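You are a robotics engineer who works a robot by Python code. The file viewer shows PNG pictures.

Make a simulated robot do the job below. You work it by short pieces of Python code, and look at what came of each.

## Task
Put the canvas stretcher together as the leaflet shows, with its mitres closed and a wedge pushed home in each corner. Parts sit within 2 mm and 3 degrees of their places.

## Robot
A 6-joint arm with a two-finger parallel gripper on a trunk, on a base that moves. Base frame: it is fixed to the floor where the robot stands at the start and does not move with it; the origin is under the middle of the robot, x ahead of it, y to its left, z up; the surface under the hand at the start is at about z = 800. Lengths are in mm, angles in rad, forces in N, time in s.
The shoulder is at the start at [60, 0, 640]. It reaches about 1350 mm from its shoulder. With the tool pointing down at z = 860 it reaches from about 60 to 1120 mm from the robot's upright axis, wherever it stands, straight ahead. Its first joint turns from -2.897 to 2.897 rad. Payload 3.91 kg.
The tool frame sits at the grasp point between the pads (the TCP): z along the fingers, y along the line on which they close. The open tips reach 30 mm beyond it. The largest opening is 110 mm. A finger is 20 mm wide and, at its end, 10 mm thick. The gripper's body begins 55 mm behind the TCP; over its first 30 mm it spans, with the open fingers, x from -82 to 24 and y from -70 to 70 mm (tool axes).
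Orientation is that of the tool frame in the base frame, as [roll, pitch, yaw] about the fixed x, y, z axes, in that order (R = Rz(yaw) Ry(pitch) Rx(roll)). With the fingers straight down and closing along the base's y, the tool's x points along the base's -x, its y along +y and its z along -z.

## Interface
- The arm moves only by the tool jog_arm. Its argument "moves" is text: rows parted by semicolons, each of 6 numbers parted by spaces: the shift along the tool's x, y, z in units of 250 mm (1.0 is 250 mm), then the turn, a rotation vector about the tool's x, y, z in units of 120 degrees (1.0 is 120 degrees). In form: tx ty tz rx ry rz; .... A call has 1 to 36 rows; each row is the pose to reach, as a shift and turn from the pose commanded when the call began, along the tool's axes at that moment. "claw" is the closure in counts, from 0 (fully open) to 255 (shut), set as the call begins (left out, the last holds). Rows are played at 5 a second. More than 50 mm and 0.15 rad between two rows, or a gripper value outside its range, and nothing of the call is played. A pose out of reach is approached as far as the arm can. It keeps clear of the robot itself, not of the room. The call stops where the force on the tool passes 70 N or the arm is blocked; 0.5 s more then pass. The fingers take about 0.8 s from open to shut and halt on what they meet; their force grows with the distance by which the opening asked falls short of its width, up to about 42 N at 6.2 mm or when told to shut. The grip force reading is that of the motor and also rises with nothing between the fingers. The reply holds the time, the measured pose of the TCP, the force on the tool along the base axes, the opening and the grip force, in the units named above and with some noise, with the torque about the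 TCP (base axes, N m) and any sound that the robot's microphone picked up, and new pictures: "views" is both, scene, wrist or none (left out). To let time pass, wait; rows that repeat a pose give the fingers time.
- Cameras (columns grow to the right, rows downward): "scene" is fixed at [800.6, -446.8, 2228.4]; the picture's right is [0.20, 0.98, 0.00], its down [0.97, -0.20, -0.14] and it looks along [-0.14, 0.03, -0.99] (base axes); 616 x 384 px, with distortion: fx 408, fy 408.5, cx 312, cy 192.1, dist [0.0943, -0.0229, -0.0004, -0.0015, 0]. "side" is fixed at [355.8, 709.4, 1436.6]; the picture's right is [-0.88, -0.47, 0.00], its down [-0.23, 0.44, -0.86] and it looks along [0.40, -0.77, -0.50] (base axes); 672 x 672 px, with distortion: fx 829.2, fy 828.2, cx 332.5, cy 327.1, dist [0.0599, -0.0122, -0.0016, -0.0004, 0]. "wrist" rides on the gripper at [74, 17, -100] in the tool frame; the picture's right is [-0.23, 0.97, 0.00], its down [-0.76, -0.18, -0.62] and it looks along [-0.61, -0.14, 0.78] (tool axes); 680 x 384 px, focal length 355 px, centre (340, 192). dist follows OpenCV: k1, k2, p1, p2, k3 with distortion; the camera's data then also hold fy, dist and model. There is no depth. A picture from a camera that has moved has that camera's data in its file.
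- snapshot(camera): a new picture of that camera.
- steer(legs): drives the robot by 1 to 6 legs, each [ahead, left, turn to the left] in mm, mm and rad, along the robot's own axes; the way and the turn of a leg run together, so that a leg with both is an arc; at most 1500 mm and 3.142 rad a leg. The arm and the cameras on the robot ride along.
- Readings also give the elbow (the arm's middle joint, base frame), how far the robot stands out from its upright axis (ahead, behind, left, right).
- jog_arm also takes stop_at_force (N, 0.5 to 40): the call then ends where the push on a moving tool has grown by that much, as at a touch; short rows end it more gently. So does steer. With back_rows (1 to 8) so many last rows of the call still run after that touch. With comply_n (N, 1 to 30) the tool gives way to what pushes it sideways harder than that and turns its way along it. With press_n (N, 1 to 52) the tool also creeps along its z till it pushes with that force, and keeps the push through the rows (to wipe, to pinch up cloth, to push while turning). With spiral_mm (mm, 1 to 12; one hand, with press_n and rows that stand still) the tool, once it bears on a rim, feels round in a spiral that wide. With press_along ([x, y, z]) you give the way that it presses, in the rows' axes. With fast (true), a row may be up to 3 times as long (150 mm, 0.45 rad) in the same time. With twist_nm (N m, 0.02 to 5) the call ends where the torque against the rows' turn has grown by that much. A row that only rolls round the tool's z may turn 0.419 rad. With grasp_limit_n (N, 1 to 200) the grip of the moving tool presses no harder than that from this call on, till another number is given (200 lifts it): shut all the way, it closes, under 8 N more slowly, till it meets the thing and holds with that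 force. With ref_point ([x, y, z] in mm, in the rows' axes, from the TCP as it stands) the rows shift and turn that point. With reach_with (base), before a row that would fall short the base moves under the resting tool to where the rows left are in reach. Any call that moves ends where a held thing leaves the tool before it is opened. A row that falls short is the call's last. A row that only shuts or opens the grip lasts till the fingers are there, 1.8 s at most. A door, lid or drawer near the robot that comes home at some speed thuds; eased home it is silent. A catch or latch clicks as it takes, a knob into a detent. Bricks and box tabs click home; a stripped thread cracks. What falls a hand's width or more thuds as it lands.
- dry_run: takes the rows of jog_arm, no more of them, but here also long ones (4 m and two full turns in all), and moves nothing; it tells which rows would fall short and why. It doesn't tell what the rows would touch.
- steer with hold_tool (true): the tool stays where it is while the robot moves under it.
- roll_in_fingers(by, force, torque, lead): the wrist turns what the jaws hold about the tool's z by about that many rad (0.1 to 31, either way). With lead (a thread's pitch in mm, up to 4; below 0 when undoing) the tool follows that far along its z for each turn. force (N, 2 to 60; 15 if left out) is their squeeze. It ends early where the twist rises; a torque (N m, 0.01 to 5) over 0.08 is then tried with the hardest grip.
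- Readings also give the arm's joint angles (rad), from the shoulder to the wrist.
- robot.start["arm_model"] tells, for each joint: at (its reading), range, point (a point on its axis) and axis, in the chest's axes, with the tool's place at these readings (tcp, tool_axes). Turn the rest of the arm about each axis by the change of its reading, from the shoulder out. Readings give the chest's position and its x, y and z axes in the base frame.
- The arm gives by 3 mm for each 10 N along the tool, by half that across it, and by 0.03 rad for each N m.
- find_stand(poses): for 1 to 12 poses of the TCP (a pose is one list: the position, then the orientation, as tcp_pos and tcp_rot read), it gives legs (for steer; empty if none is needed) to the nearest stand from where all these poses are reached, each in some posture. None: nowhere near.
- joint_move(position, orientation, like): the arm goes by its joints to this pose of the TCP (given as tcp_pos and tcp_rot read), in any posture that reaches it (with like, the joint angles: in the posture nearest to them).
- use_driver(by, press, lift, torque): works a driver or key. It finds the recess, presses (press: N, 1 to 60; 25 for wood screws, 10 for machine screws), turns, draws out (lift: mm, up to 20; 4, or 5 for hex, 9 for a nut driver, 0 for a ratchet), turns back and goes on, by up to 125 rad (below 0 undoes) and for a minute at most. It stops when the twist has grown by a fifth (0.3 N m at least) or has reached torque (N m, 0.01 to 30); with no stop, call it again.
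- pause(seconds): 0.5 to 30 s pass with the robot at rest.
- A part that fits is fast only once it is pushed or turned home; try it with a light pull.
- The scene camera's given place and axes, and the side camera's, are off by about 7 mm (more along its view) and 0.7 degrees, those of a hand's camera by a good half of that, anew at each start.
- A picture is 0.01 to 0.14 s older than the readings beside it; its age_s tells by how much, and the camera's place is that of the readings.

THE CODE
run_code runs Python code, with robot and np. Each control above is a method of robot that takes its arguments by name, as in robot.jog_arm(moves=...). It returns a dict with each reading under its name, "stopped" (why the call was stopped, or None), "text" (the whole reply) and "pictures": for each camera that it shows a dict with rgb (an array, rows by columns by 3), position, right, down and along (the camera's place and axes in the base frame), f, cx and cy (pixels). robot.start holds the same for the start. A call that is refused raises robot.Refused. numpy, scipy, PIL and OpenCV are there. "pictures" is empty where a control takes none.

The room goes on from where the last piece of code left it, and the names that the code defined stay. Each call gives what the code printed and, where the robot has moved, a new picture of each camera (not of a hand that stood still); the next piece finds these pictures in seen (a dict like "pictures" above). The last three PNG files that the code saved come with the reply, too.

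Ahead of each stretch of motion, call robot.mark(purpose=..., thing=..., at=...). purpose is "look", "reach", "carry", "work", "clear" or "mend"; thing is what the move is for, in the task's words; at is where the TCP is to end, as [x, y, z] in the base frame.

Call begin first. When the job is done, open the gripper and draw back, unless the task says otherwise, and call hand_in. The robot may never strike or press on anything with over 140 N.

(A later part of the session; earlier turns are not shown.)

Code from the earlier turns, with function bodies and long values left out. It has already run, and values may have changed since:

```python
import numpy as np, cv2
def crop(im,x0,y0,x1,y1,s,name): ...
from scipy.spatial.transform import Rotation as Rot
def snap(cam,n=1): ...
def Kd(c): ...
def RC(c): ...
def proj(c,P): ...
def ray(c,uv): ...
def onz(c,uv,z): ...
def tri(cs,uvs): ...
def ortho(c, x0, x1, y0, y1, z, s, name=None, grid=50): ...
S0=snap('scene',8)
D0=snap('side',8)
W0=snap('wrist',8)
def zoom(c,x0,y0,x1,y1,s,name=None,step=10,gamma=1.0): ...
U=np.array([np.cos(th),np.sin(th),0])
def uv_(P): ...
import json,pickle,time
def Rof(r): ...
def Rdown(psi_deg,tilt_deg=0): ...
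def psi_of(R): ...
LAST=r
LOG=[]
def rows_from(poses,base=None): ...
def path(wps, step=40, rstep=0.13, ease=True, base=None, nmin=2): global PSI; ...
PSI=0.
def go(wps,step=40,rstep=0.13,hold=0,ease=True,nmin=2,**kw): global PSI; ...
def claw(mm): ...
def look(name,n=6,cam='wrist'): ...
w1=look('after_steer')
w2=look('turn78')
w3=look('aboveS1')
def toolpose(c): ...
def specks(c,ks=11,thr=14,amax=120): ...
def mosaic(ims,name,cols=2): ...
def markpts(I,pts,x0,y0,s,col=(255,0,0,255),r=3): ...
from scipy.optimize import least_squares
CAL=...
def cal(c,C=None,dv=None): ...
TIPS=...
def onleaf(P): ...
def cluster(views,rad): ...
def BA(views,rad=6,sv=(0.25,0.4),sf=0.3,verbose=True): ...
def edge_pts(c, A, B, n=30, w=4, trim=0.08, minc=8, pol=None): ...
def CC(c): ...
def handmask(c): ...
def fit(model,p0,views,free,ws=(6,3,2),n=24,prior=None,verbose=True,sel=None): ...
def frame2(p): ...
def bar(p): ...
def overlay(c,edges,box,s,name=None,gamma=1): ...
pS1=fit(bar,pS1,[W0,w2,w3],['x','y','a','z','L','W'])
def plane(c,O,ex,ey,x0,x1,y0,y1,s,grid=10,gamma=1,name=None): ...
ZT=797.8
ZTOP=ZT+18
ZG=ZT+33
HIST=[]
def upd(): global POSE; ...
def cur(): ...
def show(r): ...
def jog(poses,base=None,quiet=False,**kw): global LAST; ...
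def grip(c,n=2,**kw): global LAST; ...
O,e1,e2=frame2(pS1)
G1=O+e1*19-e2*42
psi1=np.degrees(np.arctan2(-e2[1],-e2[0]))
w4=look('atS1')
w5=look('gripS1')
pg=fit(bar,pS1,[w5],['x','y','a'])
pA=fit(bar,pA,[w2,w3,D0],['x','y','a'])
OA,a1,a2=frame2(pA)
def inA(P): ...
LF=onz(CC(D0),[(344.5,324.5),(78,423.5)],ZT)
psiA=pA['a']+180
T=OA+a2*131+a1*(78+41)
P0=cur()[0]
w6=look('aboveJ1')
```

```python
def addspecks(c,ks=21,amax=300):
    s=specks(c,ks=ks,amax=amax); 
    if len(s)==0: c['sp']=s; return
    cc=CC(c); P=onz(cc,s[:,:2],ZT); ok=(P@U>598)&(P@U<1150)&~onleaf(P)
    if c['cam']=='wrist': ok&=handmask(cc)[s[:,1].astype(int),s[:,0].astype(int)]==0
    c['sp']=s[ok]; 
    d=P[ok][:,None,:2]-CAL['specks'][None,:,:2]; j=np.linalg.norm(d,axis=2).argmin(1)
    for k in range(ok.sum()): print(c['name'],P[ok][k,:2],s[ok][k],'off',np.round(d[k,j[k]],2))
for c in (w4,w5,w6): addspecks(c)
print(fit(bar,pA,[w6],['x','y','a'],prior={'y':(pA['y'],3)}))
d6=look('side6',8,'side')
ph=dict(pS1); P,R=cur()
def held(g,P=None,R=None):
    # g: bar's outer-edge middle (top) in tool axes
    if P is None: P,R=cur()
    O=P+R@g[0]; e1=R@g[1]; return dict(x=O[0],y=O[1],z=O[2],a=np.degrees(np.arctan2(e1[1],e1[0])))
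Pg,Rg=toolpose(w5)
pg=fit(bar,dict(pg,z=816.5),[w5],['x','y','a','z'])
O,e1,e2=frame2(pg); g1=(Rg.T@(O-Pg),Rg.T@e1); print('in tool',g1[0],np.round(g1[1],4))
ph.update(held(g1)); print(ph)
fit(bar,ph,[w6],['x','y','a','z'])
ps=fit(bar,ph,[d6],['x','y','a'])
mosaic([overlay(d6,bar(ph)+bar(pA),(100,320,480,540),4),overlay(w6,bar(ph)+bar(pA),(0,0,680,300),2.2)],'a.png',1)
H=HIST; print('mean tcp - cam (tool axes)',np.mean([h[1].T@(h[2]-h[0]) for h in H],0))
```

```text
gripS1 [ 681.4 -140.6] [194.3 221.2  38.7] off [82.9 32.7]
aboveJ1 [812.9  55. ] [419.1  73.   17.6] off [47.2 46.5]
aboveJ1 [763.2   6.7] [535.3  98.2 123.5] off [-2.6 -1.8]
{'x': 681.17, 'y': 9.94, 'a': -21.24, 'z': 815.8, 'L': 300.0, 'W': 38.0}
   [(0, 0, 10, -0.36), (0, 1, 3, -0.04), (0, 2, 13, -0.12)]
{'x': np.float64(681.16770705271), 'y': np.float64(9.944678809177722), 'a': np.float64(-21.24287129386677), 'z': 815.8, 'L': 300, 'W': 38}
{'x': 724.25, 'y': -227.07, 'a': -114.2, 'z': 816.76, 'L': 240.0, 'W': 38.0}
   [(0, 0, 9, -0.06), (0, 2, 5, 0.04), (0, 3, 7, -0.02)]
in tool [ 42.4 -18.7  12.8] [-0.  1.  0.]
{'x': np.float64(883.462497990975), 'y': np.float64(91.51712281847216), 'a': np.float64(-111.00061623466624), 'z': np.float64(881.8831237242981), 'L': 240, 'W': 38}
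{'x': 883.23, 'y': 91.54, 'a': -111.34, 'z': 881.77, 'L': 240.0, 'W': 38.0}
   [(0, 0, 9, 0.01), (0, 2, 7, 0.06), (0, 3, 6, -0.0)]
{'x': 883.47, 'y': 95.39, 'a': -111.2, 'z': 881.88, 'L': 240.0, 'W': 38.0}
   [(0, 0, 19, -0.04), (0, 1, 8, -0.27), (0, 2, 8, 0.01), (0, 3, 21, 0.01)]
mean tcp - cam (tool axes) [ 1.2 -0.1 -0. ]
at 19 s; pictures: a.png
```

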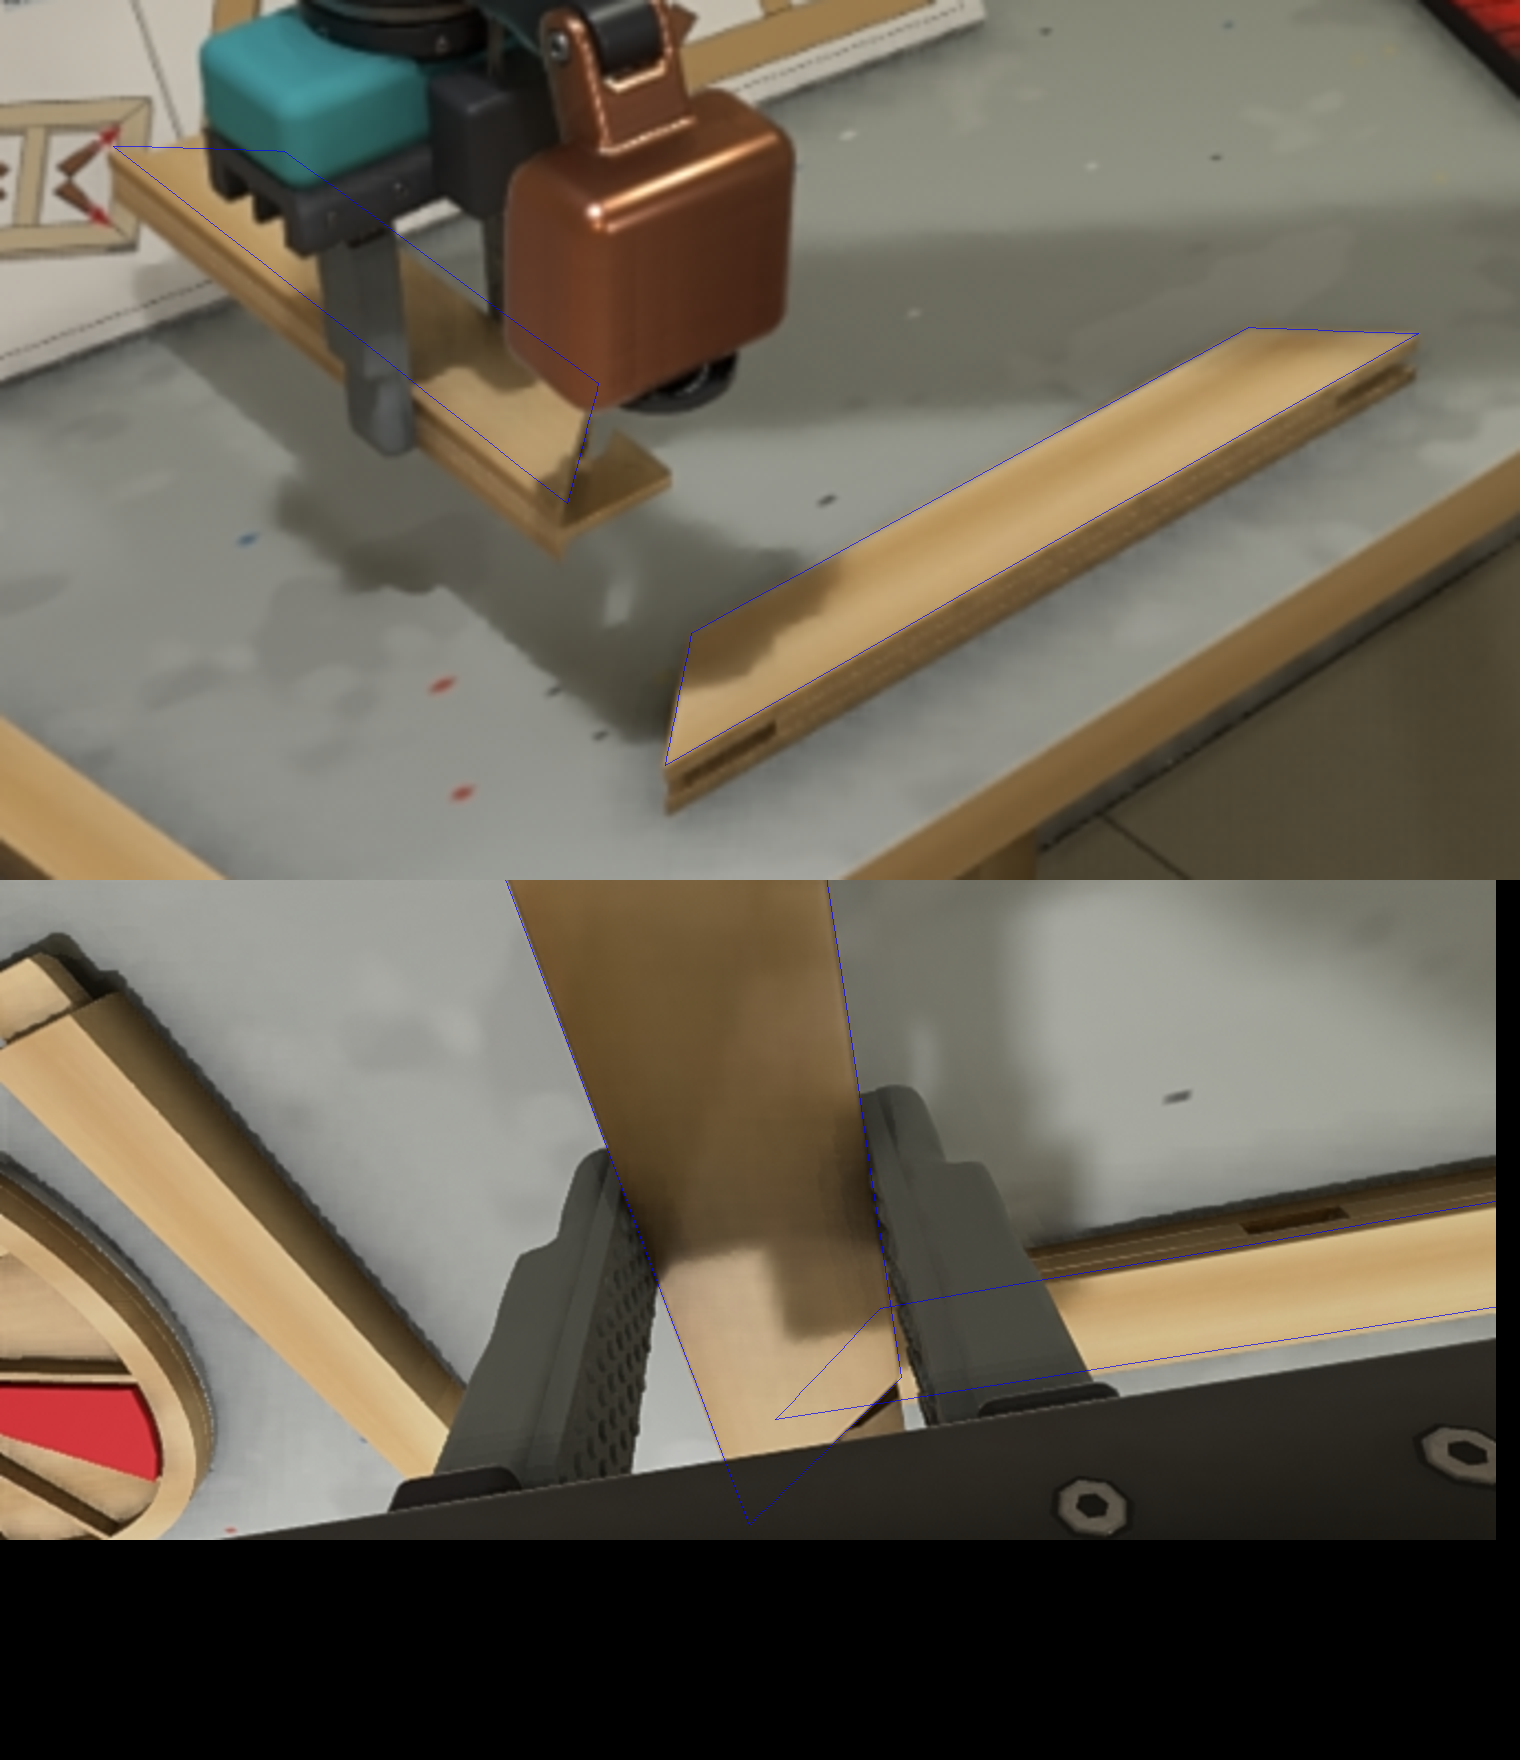

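```python
# joint fit: cameras + specks + bar edges
OBJ={}   # name -> dict(model,p,free,views,prior)
TH=18.
def ontable(model):
    def f(p,C,tp=None):
        q=dict(p); q['z']=C['zt']+C['th']; return model(q)
    return f
def inhand(p,C,tp):
    P,R=tp; Rb=R@Rot.from_rotvec([p['rx'],p['ry'],p['rz']]).as_matrix()
    O=P+R@np.array([p['gx'],p['gy'],p['gz']]); e1=Rb@p['e1']; e2=Rb@p['e2']; L,W=p['L'],p['W']
    c=[O-e2*L/2,O+e2*L/2,O+e2*(L/2-W)+e1*W,O-e2*(L/2-W)+e1*W]
    return [(c[i],c[(i+1)%4]) for i in range(4)]
CAL['th']=18.
def tpose(c,dv=None):
    w=c if c['cam']=='wrist' else c.get('w')
    if w is None: return None
    if 'tp0' not in w: w['tp0']=toolpose(w)
    P,R=w['tp0']; dv=w.get('dv',np.zeros(6)) if dv is None else dv
    return P+dv[:3],Rot.from_rotvec(dv[3:]/1000).as_matrix()@R
def cal(c,C=None,dv=None):
    C=C or CAL; k=c.get('cam'); x=C[k]
    if 'RC0' not in c: c['RC0']=RC(c)
    R=c['RC0']; o=dict(c)
    o['position']=c['position']+R.T@x[:3]; R2=Rot.from_rotvec(x[3:]/1000).as_matrix()@R
    if k=='wrist':
        if dv is None: dv=c.get('dv',np.zeros(6))
        if 'tp0' not in c: c['tp0']=toolpose(c)
        dR=Rot.from_rotvec(dv[3:]/1000).as_matrix(); P=c['tp0'][0]
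        o['position']=P+dv[:3]+dR@(o['position']-P); R2=R2@dR.T; o['f']=c['f']+C['f']
    o['right'],o['down'],o['along']=R2
    return o
def JBA(wviews,fviews,objs,sv=(0.4,0.7),ws=(5,2.5),rad=5,verbose=True,se=0.5):
    views=wviews+fviews; idx={id(c):i for i,c in enumerate(views)}; nw=len(wviews)
    for w in ws:
        cl=cluster([c if 'sp' in c else dict(c,sp=np.zeros((0,3))) for c in views],rad)
        ob={i:[(j,o[2]) for j,g in enumerate(cl) for o in g if o[0]==i] for i in range(len(views))}
        eo={i:[] for i in range(len(views))}
        for nme in objs:
            o=OBJ[nme]
            for c in o['views']:
                if id(c) not in idx: continue
                cc=CC(c); E=o['model'](o['p'],CAL,tpose(c))
                for ei,(A,B) in enumerate(E):
                    if (c['name'],ei) in o.get('skip',[]): continue
                    e=edge_pts(cc,A,B,o.get('n',20),w)
                    if len(e)>=4: eo[idx[id(c)]].append((nme,ei,np.array([x[0] for x in e]),np.array([x[1] for x in e])))
        ofs={};k=26+6*nw
        for nme in objs: ofs[nme]=k;k+=len(OBJ[nme]['free'])
        ks=k
        def unpack(x):
            C={'wrist':x[:6],'side':x[6:12],'scene':x[12:18],'zt':x[18],'f':x[19],'tilt':x[20:22],'tip':x[22:25],'th':x[25]}
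            dv=x[26:26+6*nw].reshape(-1,6); ps={n:dict(OBJ[n]['p'],**dict(zip(OBJ[n]['free'],x[ofs[n]:]))) for n in objs}
            xy=x[ks:].reshape(-1,2); return C,dv,ps,np.c_[xy,np.full(len(xy),C['zt'])]
        def res(x,split=False):
            C,dv,ps,Pp=unpack(x); out=[];lab=[]
            for i,c in enumerate(views):
                cc=cal(c,C,dv[i] if i<nw else None)
                wv=c if i<nw else c.get('w'); tp=tpose(c,dv[idx[id(wv)]]) if wv is not None and id(wv) in idx else tpose(c)
                if ob[i]: out.append(((proj(cc,Pp[[j for j,_ in ob[i]]])-np.array([q for _,q in ob[i]]))/0.2).ravel()); lab.append((c['name'],'sp',0.2))
                if eo[i]:
                    Es={n:OBJ[n]['model'](ps[n],C,tp) for n in {e[0] for e in eo[i]}}
                    PP=np.concatenate([Es[n][ei][0]+(Es[n][ei][1]-Es[n][ei][0])*t[:,None] for n,ei,t,e in eo[i]])
                    DD=np.concatenate([np.tile(Es[n][ei][1]-Es[n][ei][0],(len(t),1)) for n,ei,t,e in eo[i]])
                    a=proj(cc,np.stack([PP,PP+DD*1e-3])); d=a[1]-a[0]; d/=np.linalg.norm(d,axis=1,keepdims=True)+1e-12
                    ee=np.concatenate([e[3] for e in eo[i]])-a[0]; rr=(ee[:,0]*-d[:,1]+ee[:,1]*d[:,0])/se; k=0
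                    for n,ei,t,e in eo[i]: out.append(rr[k:k+len(t)]); k+=len(t); lab.append((c['name'],n+str(ei),se))
            for c,op,px in TIPS:
                P,R=c['tp0']; a,g,l=C['tip']
                T=np.array([P+R@np.array([sx*a,sy*(op/2+g),l]) for sy in(-1,1) for sx in (1,-1)])
                out.append(((proj(cal(c,C,np.zeros(6)),T)-np.array(px))/0.5).ravel()); lab.append(('tips','sp',0.5))
            if split: return out,lab
            out.append(np.r_[C['wrist']/[5,5,10,8,8,8],C['side']/[7,7,14,12,12,12],C['scene']/[7,7,14,12,12,12],C['f']/SF,C['tilt']/0.3,(C['tip']-[10,0,30])/[0.5,0.5,0.4],(C['th']-18)/0.2]*1.0)
            out.append((dv/np.repeat(sv,3)).ravel())
            for n in objs: out.append(np.array([(ps[n][k]-m)/s for k,(m,s) in OBJ[n].get('prior',{}).items()]))
            return np.concatenate(out)
        x0=np.r_[CAL['wrist'],CAL['side'],CAL['scene'],CAL['zt'],CAL['f'],CAL['tilt'],CAL['tip'],CAL['th'],np.concatenate([c.get('dv',np.zeros(6)) for c in wviews]),[OBJ[n]['p'][k] for n in objs for k in OBJ[n]['free']],np.array([np.mean([o[1][:2] for o in g],0) for g in cl]).ravel()]
        s=least_squares(res,x0,loss='cauchy',f_scale=max(2,w),max_nfev=15,x_scale='jac')
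        C,dv,ps,Pp=unpack(s.x); CAL.update(C); CAL['specks']=Pp
        for c,d in zip(wviews,dv): c['dv']=d
        for n in objs: OBJ[n]['p']=ps[n]
    if verbose:
        sd=np.sqrt(np.diag(np.linalg.pinv(s.jac.T@s.jac)))
        print({k:np.round(C[k],2).tolist() for k in ['wrist','side','scene','zt','f','tip','th']}); print('sd',np.round(sd[:20],1))
        for c in wviews: print(c['name'],np.round(c['dv'],1))
        for n in objs: print(n,{k:round(float(ps[n][k]),3) for k in OBJ[n]['free']})
        out,lab=res(s.x,True); t={}
        for r_,l in zip(out,lab): t.setdefault(l[0],[]).append('%s(%d) %.2f'%(l[1],len(r_),(np.sqrt(np.mean(r_**2)) if l[1]=='sp' else np.median(r_))*l[2]))
        if verbose>1:
            for k,v in t.items(): print(' ',k,', '.join(v))
SF=0.5
d6['w']=w6
w6['sp']=w6['sp'][1:]
OBJ['A0']=dict(model=ontable(bar),p=dict(pA),free=['x','y','a','L','W'],views=[w2,w3,w4,w5,w6,D0],prior={'L':(300,0.5),'W':(38,0.2)},skip=[('aboveJ1',1)],n=30)
OBJ['S1']=dict(model=ontable(bar),p=dict(pS1),free=['x','y','a','L','W'],views=[W0,w1,w2,w3,w4,D0],prior={'L':(240,0.5),'W':(38,0.2)},n=24)
OBJ['S1h']=dict(model=inhand,p=dict(gx=42.4,gy=-19,gz=12.8,rx=0,ry=0,rz=0,e1=np.array([0,1.,0]),e2=np.array([1.,0,0]),L=240,W=38),free=['gx','gy','gz','ry','rz'],views=[w5,w6,d6],prior={'gy':(-19,0.2),'ry':(0,0.003),'rz':(0,0.003)},skip=[('side6',2),('side6',1)],n=30)
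t0=time.time()
JBA([W0,w1,w2,w3,w4,w5,w6],[D0,S0,d6],['A0','S1','S1h'],verbose=2); print(time.time()-t0)
```

```text
{'wrist': [-2.03, 2.16, 10.36, -0.13, -6.59, -0.83], 'side': [3.3, 3.46, 11.05, -2.72, 5.16, -4.25], 'scene': [5.02, -2.28, -4.16, 2.7, 2.1, 0.13], 'zt': 799.23, 'f': -0.12, 'tip': [9.8, 0.84, 29.99], 'th': 17.88}
sd [0.1 0.3 0.7 0.9 0.9 0.9 1.4 1.  1.2 0.7 1.2 0.9 5.2 6.2 2.3 4.3 3.5 1.5 0.7 0.4]
start [-0.1  0.  -0.1 -0.2  0.4 -0.5]
after_steer [-0.1  0.5 -0.1  0.4 -0.1  0. ]
turn78 [ 0.6 -1.  -0.1 -0.3 -0.1 -0.1]
aboveS1 [-0.9  0.1  0.2 -0.2  0.5 -0.2]
atS1 [ 0.2 -0.2  0.1  0.5 -0.1  0.4]
gripS1 [-0.  0.  0.  0. -0.  0.]
aboveJ1 [ 0.1  0.1 -0.2 -0.1  0.   0.3]
A0 {'x': 681.26, 'y': 6.169, 'a': -21.007, 'L': 300.082, 'W': 38.216}
S1 {'x': 724.102, 'y': -228.175, 'a': -113.585, 'L': 239.698, 'W': 37.892}
S1h {'gx': 41.896, 'gy': -18.829, 'gz': 12.831, 'ry': 0.0, 'rz': 0.004}
  start sp(36) 0.05, S10(9) -0.03, S11(24) 0.01, S12(6) 0.01
  after_steer sp(36) 0.04, S10(9) -0.04, S11(24) -0.05, S12(6) -0.03
  turn78 sp(28) 0.07, A00(16) 0.01, A02(17) -0.02, A03(30) 0.04, S10(24) 0.09, S11(24) 0.11, S12(24) 0.01, S13(24) 0.10
  aboveS1 sp(6) 0.04, A00(20) -0.01, A02(29) 0.03, S10(13) 0.00, S12(11) -0.13, S13(24) 0.18
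  atS1 A02(6) -0.16, S10(12) -0.01, S12(12) 0.10, S13(7) -0.23
  gripS1 A02(7) -0.00, S1h0(10) 0.18, S1h2(7) -0.16, S1h3(8) 0.07
  aboveJ1 sp(2) 0.03, A00(13) -0.06, A02(15) 0.01, S1h0(10) -0.19, S1h2(8) -0.23, S1h3(8) -0.07
  side0 sp(28) 0.05, A00(30) -0.08, A01(30) -0.01, A02(30) -0.03, A03(29) -0.12, S10(24) -0.21, S11(22) -0.08, S12(24) -0.08, S13(23) 0.01
  scene0 sp(26) 0.09
  side6 S1h0(21) -0.05, S1h3(23) 0.27
  tips sp(8) 0.54, sp(8) 0.31
20.809515476226807
at 19 s; pictures: none, as the robot has not moved
```

```python
def setz():
    global ZT,ZTOP,ZG
    ZT=CAL['zt']; ZTOP=ZT+CAL['th']; ZG=ZT+32.5
setz()
pA=dict(OBJ['A0']['p'],z=ZTOP,L=300,W=38); OA,a1,a2=frame2(pA)
def tool_for(h,O,a):
    # tool pose that puts the held bar's outer-edge middle at O with inward direction a (deg)
    R0=Rdown(0); e=R0@Rot.from_rotvec([0,0,h['rz']]).as_matrix()@h['e1']
    psi=a-np.degrees(np.arctan2(e[1],e[0])); psi+=360*np.round((PSI-psi)/360)
    return O-Rdown(psi)@np.array([h['gx'],h['gy'],h['gz']]),psi
def heldnow(h):
    E=inhand(h,CAL,cur()); return np.array([e[0] for e in E])
h1=OBJ['S1h']['p']
T,psi=tool_for(h1,OA+a2*150.5+a1*(120+41),pA['a']-90); print(T,psi)
go([(T+[0,0,20],psi),(T+[0,0,2.5],psi)],step=25,hold=2)
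print(inA(heldnow(h1)))
w7=look('lowJ1'); d7=look('side7',8,'side'); d7['w']=w7
```

```text
[839.7  86.2 829.9] 159.24742955502194
t 20.4 P [841.7  82.3 830.4] uv [762.8 365.3] psi 159.17 z-axis [0.0014, 0.0006] F [-0.5, 0.2, -0.8] T [-0.01, 0.05, 0.01] op 37.6 gf 42.3 stop None
   > mean force: [0.34, 0.66, -0.84]
   aim-got [-2.1  3.9  2. ] [-0.6  1.4  1.3]
[[ 44.3 147.8 817.5]
 [284.3 147.5 817.8]
 [246.3 109.5 817.7]
 [ 82.3 109.7 817.5]]
at 20 s; pictures: scene, wrist, side
```

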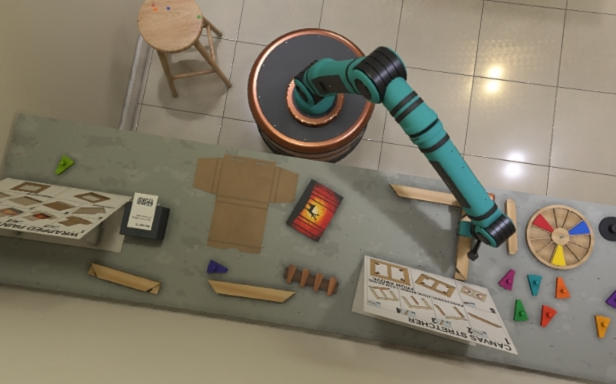

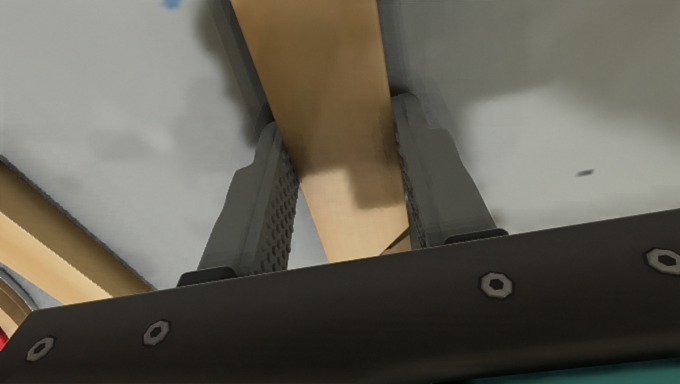

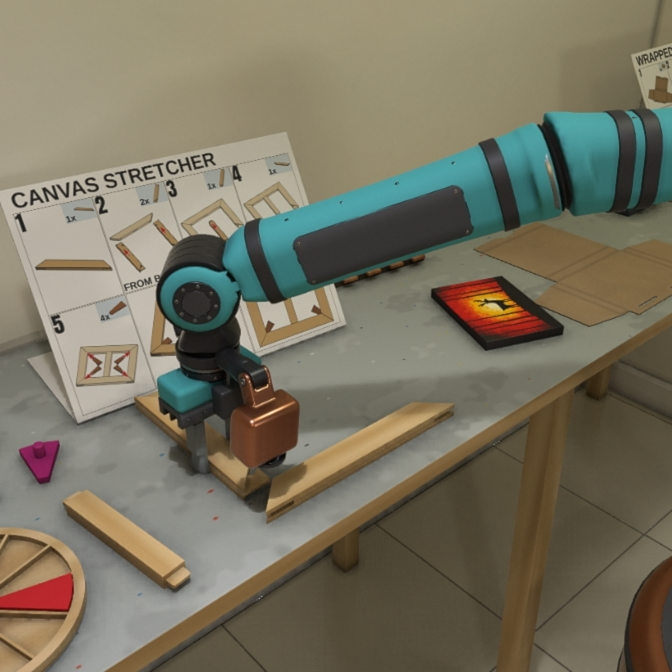

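```python
addspecks(w7)
ph=dict(pS1); E=heldnow(h1); ph.update(x=E[:2,0].mean(),y=E[:2,1].mean(),z=E[:,2].mean(),a=pA['a']-90)
pp=fit(bar,ph,[d7],['x','y','a'],sel=lambda v,e:e in(0,3),ws=(3,2)); print(inA(np.array([e[0] for e in bar(pp)])))
robot.mark(purpose='work',thing='short bar',at=(T-a1*41).tolist())
T1,psi=tool_for(h1,OA+a2*150.5+a1*(120+39.5),pA['a']-90)
go([(T1,psi)],step=3,hold=2)
print(inA(heldnow(h1)))
```

```text
lowJ1 [765.9   6.7] [585.3 172.5 122.9] off [ 1.4 -0.3]
{'x': 887.97, 'y': 84.83, 'a': -110.99, 'z': 817.65, 'L': 240.0, 'W': 38.0}
   [(0, 0, 20, 0.01), (0, 3, 18, 0.04)]
[[ 44.8 147.5 817.7]
 [284.8 147.6 817.7]
 [246.8 109.6 817.7]
 [ 82.8 109.5 817.7]]
t 21.4 P [839.4  88.3 829. ] uv [758.6 370. ] psi 159.15 z-axis [0.0017, 0.0009] F [0.7, -0.3, 0.0] T [-0.06, -0.15, -0.03] op 37.6 gf 42.3 stop None
   > mean force: [0.22, -0.21, 0.18]
   aim-got [-1.1 -1.6  0.9] [-0.9  1.7  1.7]
[[ 40.  152.5 816.1]
 [280.  152.1 816.4]
 [242.  114.2 816.3]
 [ 78.  114.4 816.1]]
at 21 s; pictures: scene, wrist, side
```

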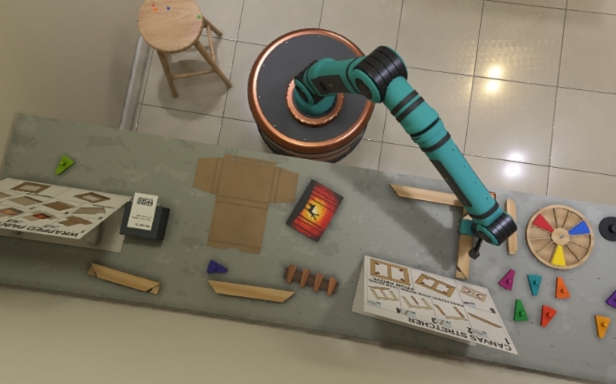

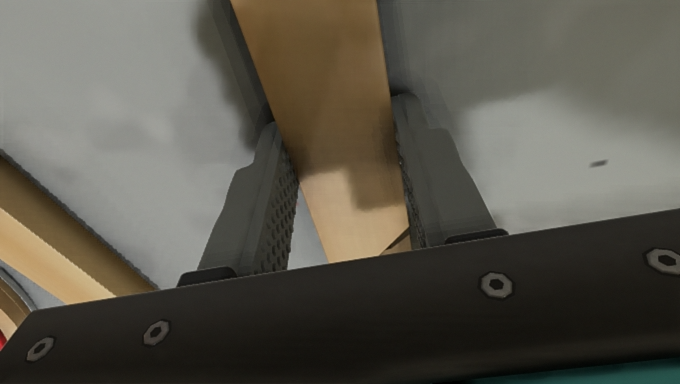

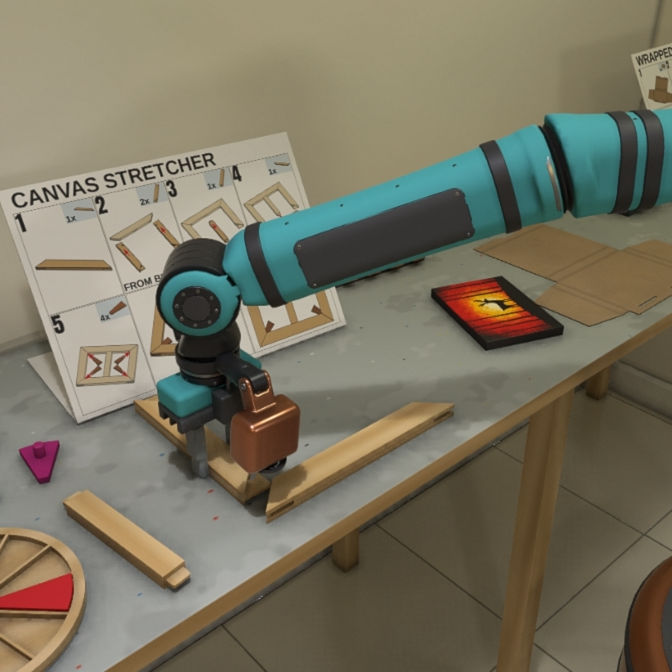

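```python
z0=cur()[0][2]
T2,psi=tool_for(h1,OA+a2*150.4+a1*(120+14),pA['a']-90); T2[2]=z0-0.2
go([(T2,psi)],step=4,hold=2,stop_at_force=4)
print(inA(heldnow(h1)))
w8=look('inJ1'); d8=look('side8',8,'side'); d8['w']=w8
pa=fit(bar,pA,[d8],['x','y','a'],ws=(4,2))
print(pA)
overlay(d8,bar(pA)+inhand(h1,CAL,cur()),(180,380,480,540),5,'a.png')
```

```text
t 23.6 P [814.2  96.8 831.6] uv [732.  369.4] psi 159.25 z-axis [-0.001, 0.0008] F [0.2, 0.6, -0.2] T [-0.01, 0.01, -0.02] op 37.6 gf 42.3 stop None
   > mean force: [-0.37, 0.15, -0.11]
   aim-got [ 0.2 -1.  -2.8] [-0.8 -1.  -0.1]
[[ 13.4 151.3 818.9]
 [253.4 151.3 818.6]
 [215.4 113.3 818.6]
 [ 51.4 113.3 818.8]]
{'x': 681.3, 'y': 5.72, 'a': -21.13, 'z': 817.1, 'L': 300.0, 'W': 38.0}
   [(0, 0, 22, -0.25), (0, 1, 19, -0.05), (0, 2, 18, -0.1), (0, 3, 23, -0.15)]
{'x': np.float64(681.2603304810376), 'y': np.float64(6.1687922889413525), 'a': np.float64(-21.007325720604772), 'z': np.float64(817.1025766852357), 'L': 300, 'W': 38}
at 24 s; pictures: scene, wrist, side, a.png
```

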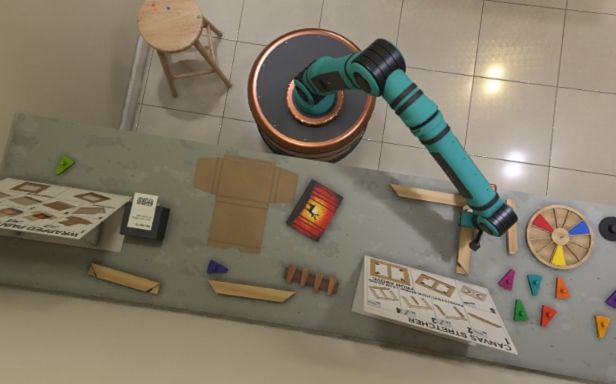

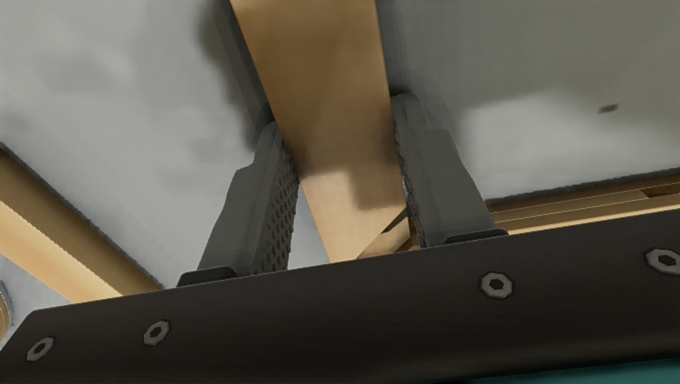

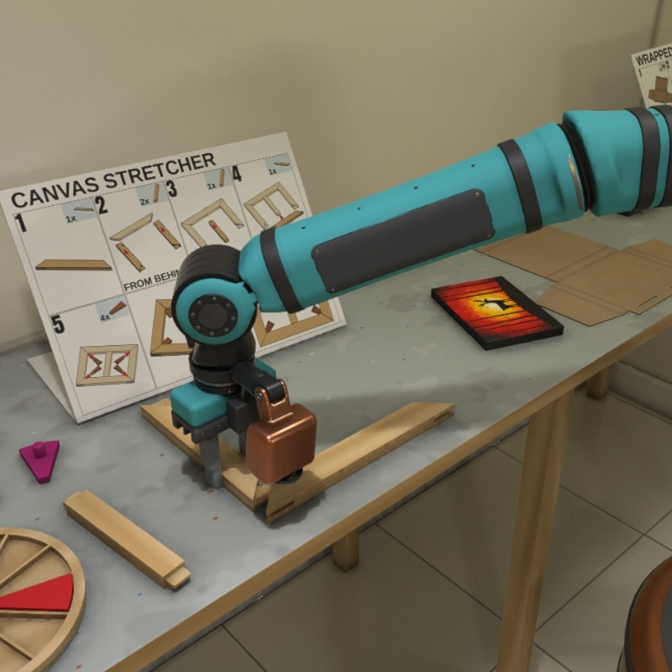

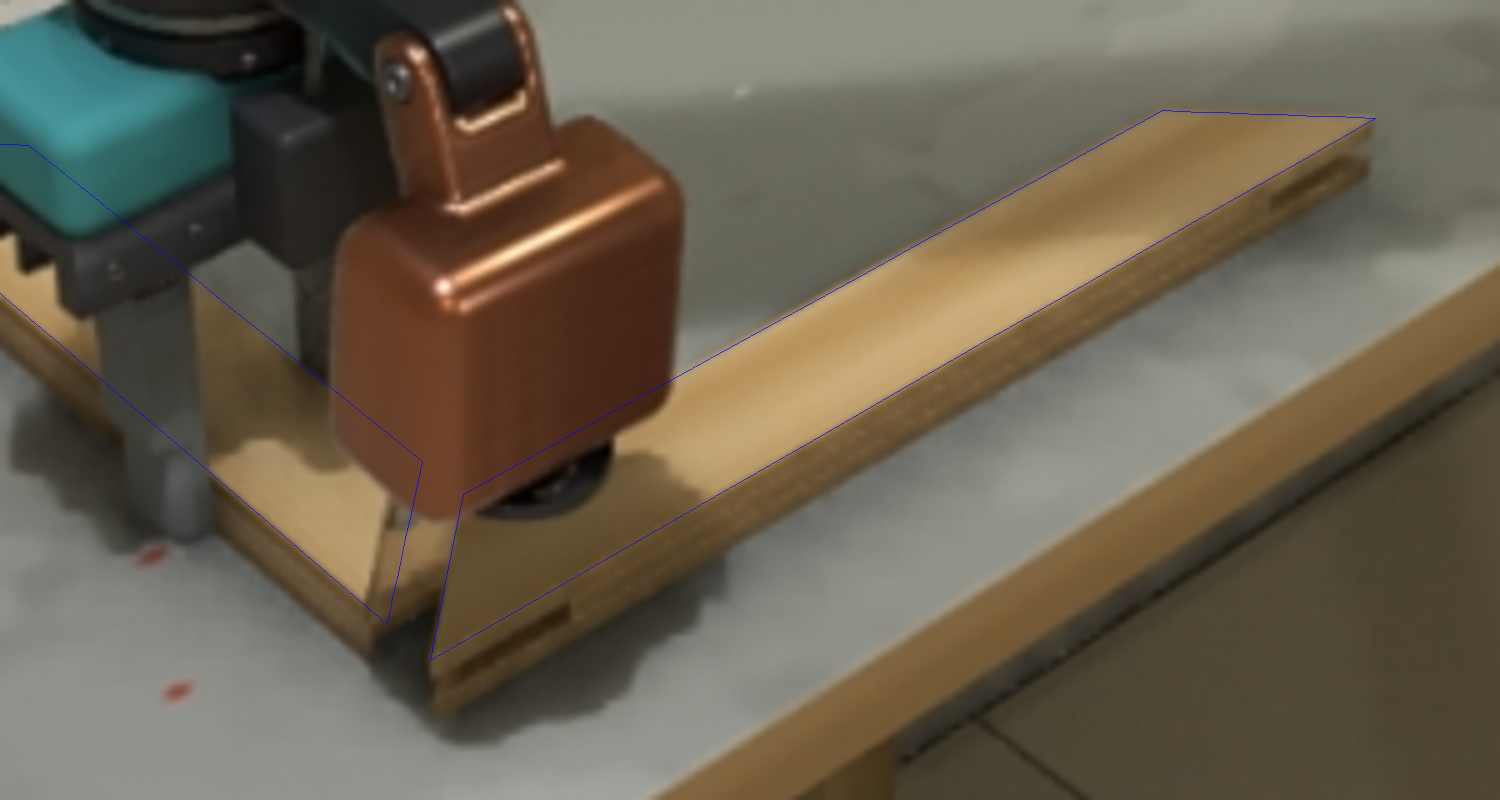

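```python
def fit_held(h,views,free,**kw):
    tp=tpose(views[0]); 
    q=fit(lambda p:inhand(p,CAL,tp),h,views,free,verbose=False,**kw); print({k:round(float(q[k]),4) for k in ['gx','gy','gz','ry','rz']}); return q
fit_held(h1,[w7],['gx','gz','ry'])
h1b=fit_held(dict(h1,gx=49),[w8],['gx','gz','ry'],ws=(3,2))
print(inA(heldnow(h1b)))
addspecks(w8)
mosaic([zoom(w7,280,150,680,290,4,None,20,0.8),overlay(w8,bar(pA)+inhand(h1b,CAL,cur()),(280,150,680,290),4,None,0.8)],'a.png',1)
mosaic([zoom(d7,200,440,320,530,8,None,20,0.6),zoom(d8,200,440,320,530,8,None,20,0.6)],'b.png',2)
print(LOG[-1]['text']); print(LOG[-2]['text'])
```

```text
{'gx': 40.8445, 'gy': -18.8288, 'gz': 12.6643, 'ry': 0.0133, 'rz': 0.0044}
{'gx': 46.3325, 'gy': -18.8288, 'gz': 12.4429, 'ry': 0.0345, 'rz': 0.0044}
[[ 17.9 151.3 815.1]
 [257.8 151.3 823.1]
 [219.8 113.3 821.8]
 [ 55.9 113.3 816.4]]
inJ1 [764.5   7.3] [608.5 108.2  81.4] off [-0.   0.3]
time_s: 23.6
tcp_pos: [815.5, 95.8, 830.5]
tcp_rot: [3.14, -0.001, -0.364]
wrist_force: [0.2, 0.6, -0.2]
mean force: [-0.37, 0.15, -0.11]
wrist_torque: [-0.01, 0.01, -0.02]
opening: 37.6
grip_force: 42.3
joint angles: [-0.536, 0.351, 0.0, 1.562, 0.0, 1.223, -2.246]
elbow: [353.3, -175.8, 1182.6]
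joints allow a turn about the tool's z of: [5.236, -0.698]
robot x, y, heading: [79.7, -301.3, -0.006]
stands out: [823.0, 305.0, 478.0, 305.0]
chest position: [141.7, -299.7, 639.2]
chest axes: [[1.0, -0.0041, -0.0041], [0.0041, 1.0, -0.0019], [0.0041, 0.0019, 1.0]]
time_s: 21.4
tcp_pos: [840.5, 87.5, 830.2]
tcp_rot: [3.14, -0.003, -0.364]
wrist_force: [0.7, -0.3, 0.0]
mean force: [0.22, -0.21, 0.18]
wrist_torque: [-0.06, -0.15, -0.03]
opening: 37.6
grip_force: 42.3
joint angles: [-0.513, 0.379, 0.0, 1.522, -0.002, 1.236, -2.269]
elbow: [367.7, -174.2, 1175.0]
joints allow a turn about the tool's z of: [5.236, -0.698]
robot x, y, heading: [79.7, -301.3, -0.006]
stands out: [847.0, 305.0, 470.0, 305.0]
chest position: [141.8, -299.8, 639.2]
chest axes: [[1.0, -0.0041, -0.0042], [0.0041, 1.0, -0.0019], [0.0042, 0.0018, 1.0]]
at 24 s; pictures: a.png, b.png
```

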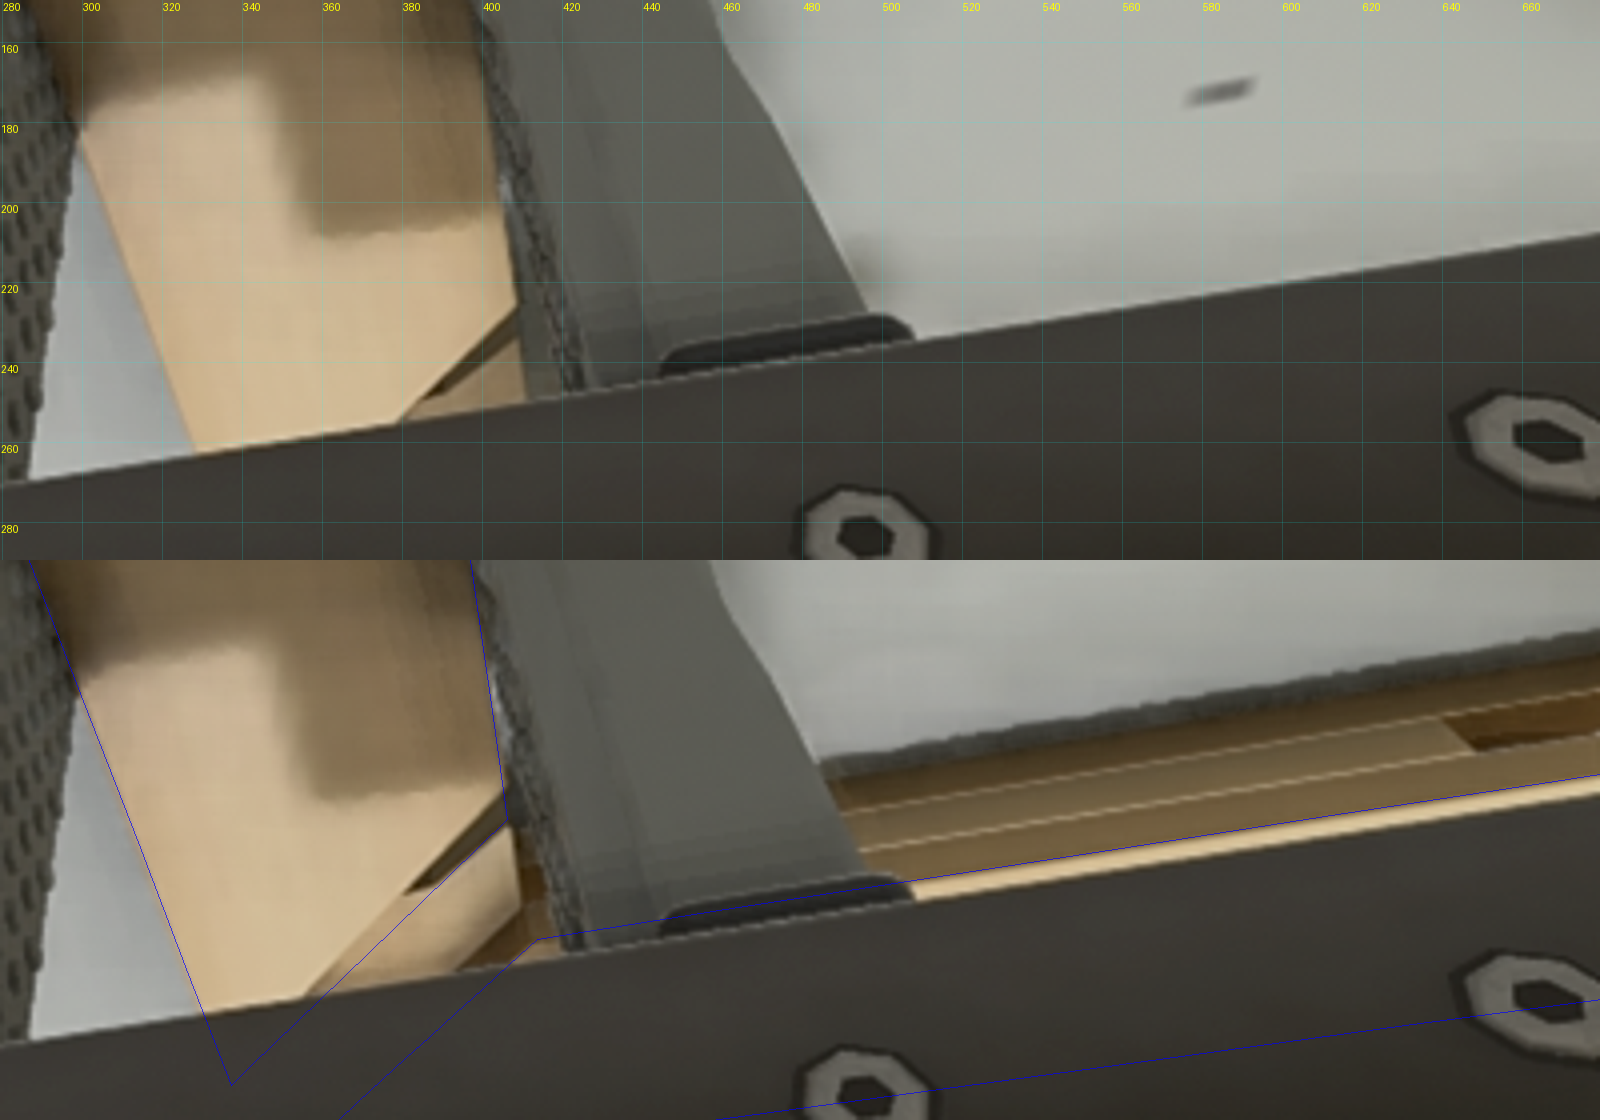

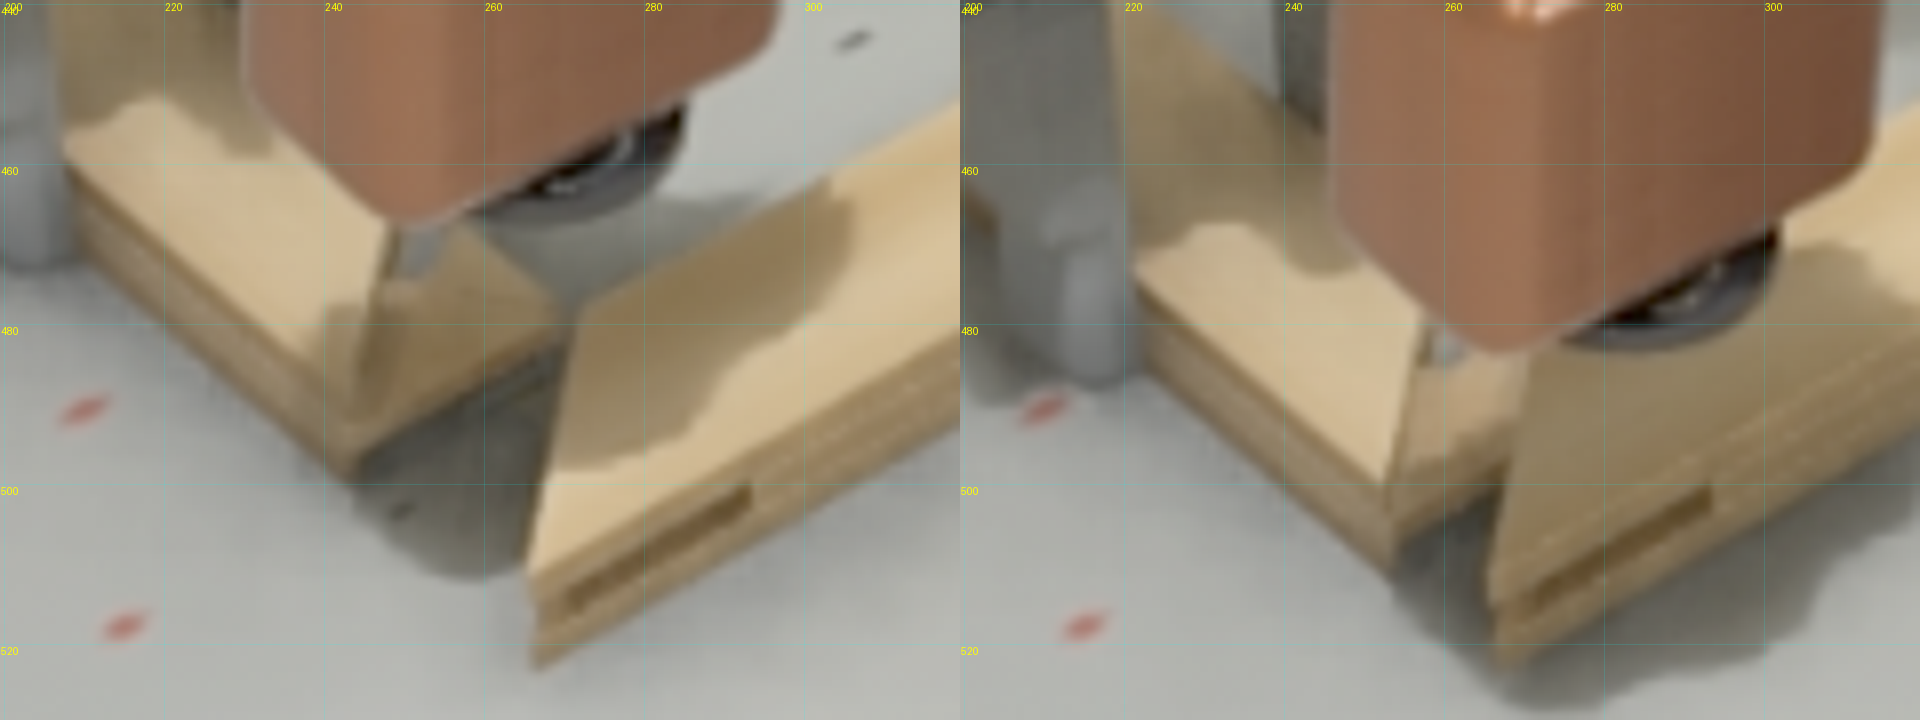

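```python
for v in (w5,w6,w7,w8):
    best=None
    q=fit(lambda p:inhand(p,CAL,tpose(v)),dict(h1,gx=51 if v is w8 else 42),[v],['gx','gz'],verbose=False,ws=(3,2),n=60); print(v['name'],round(q['gx'],2),round(q['gz'],2))
    if v is w8: h1b=q
    q=fit(lambda p:inhand(p,CAL,tpose(v)),q,[v],['gx','gz','ry','gy','rz'],verbose=False,ws=(2,),n=80); print('   ',{k:round(q[k],4) for k in ['gx','gz','ry','gy','rz']})
print(inA(heldnow(h1b)))
E=heldnow(h1b); ph.update(x=E[:2,0].mean(),y=E[:2,1].mean(),z=E[:,2].mean(),a=pA['a']-90)
pp=fit(bar,ph,[d8],['x','y','a'],sel=lambda v,e:e in(0,3),ws=(3,2)); print(inA(np.array([e[0] for e in bar(pp)])))
mosaic([zoom(v,340,190,440,270,8,None,10,0.8) for v in (w5,w6,w7,w8)],'a.png',2)
overlay(d8,bar(pA)+inhand(h1b,CAL,cur()),(120,380,320,540),8,'b.png',0.7)
```

```text
gripS1 41.8 12.97
    {'gx': np.float64(40.522), 'gz': np.float64(12.6514), 'ry': np.float64(0.0161), 'gy': np.float64(-18.7867), 'rz': np.float64(0.0069)}
aboveJ1 42.05 12.64
    {'gx': np.float64(40.8868), 'gz': np.float64(12.6327), 'ry': np.float64(0.0098), 'gy': np.float64(-18.7546), 'rz': np.float64(0.0101)}
lowJ1 41.94 12.8
    {'gx': np.float64(41.0981), 'gz': np.float64(12.7031), 'ry': np.float64(0.0105), 'gy': np.float64(-18.8378), 'rz': np.float64(0.0036)}
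inJ1 52.64 13.0
    {'gx': np.float64(51.0654), 'gz': np.float64(13.1562), 'ry': np.float64(0.0173), 'gy': np.float64(-19.0868), 'rz': np.float64(-0.0013)}
[[ 24.2 151.3 818.7]
 [264.2 151.3 818.4]
 [226.2 113.3 818.4]
 [ 62.2 113.3 818.6]]
{'x': 868.34, 'y': 96.64, 'a': -110.67, 'z': 818.53, 'L': 240.0, 'W': 38.0}
   [(0, 0, 19, -0.0), (0, 3, 18, 0.01)]
[[ 22.2 150.8 818.5]
 [262.2 152.2 818.5]
 [224.4 114.  818.5]
 [ 60.4 113.  818.5]]
at 24 s; pictures: a.png, b.png
```

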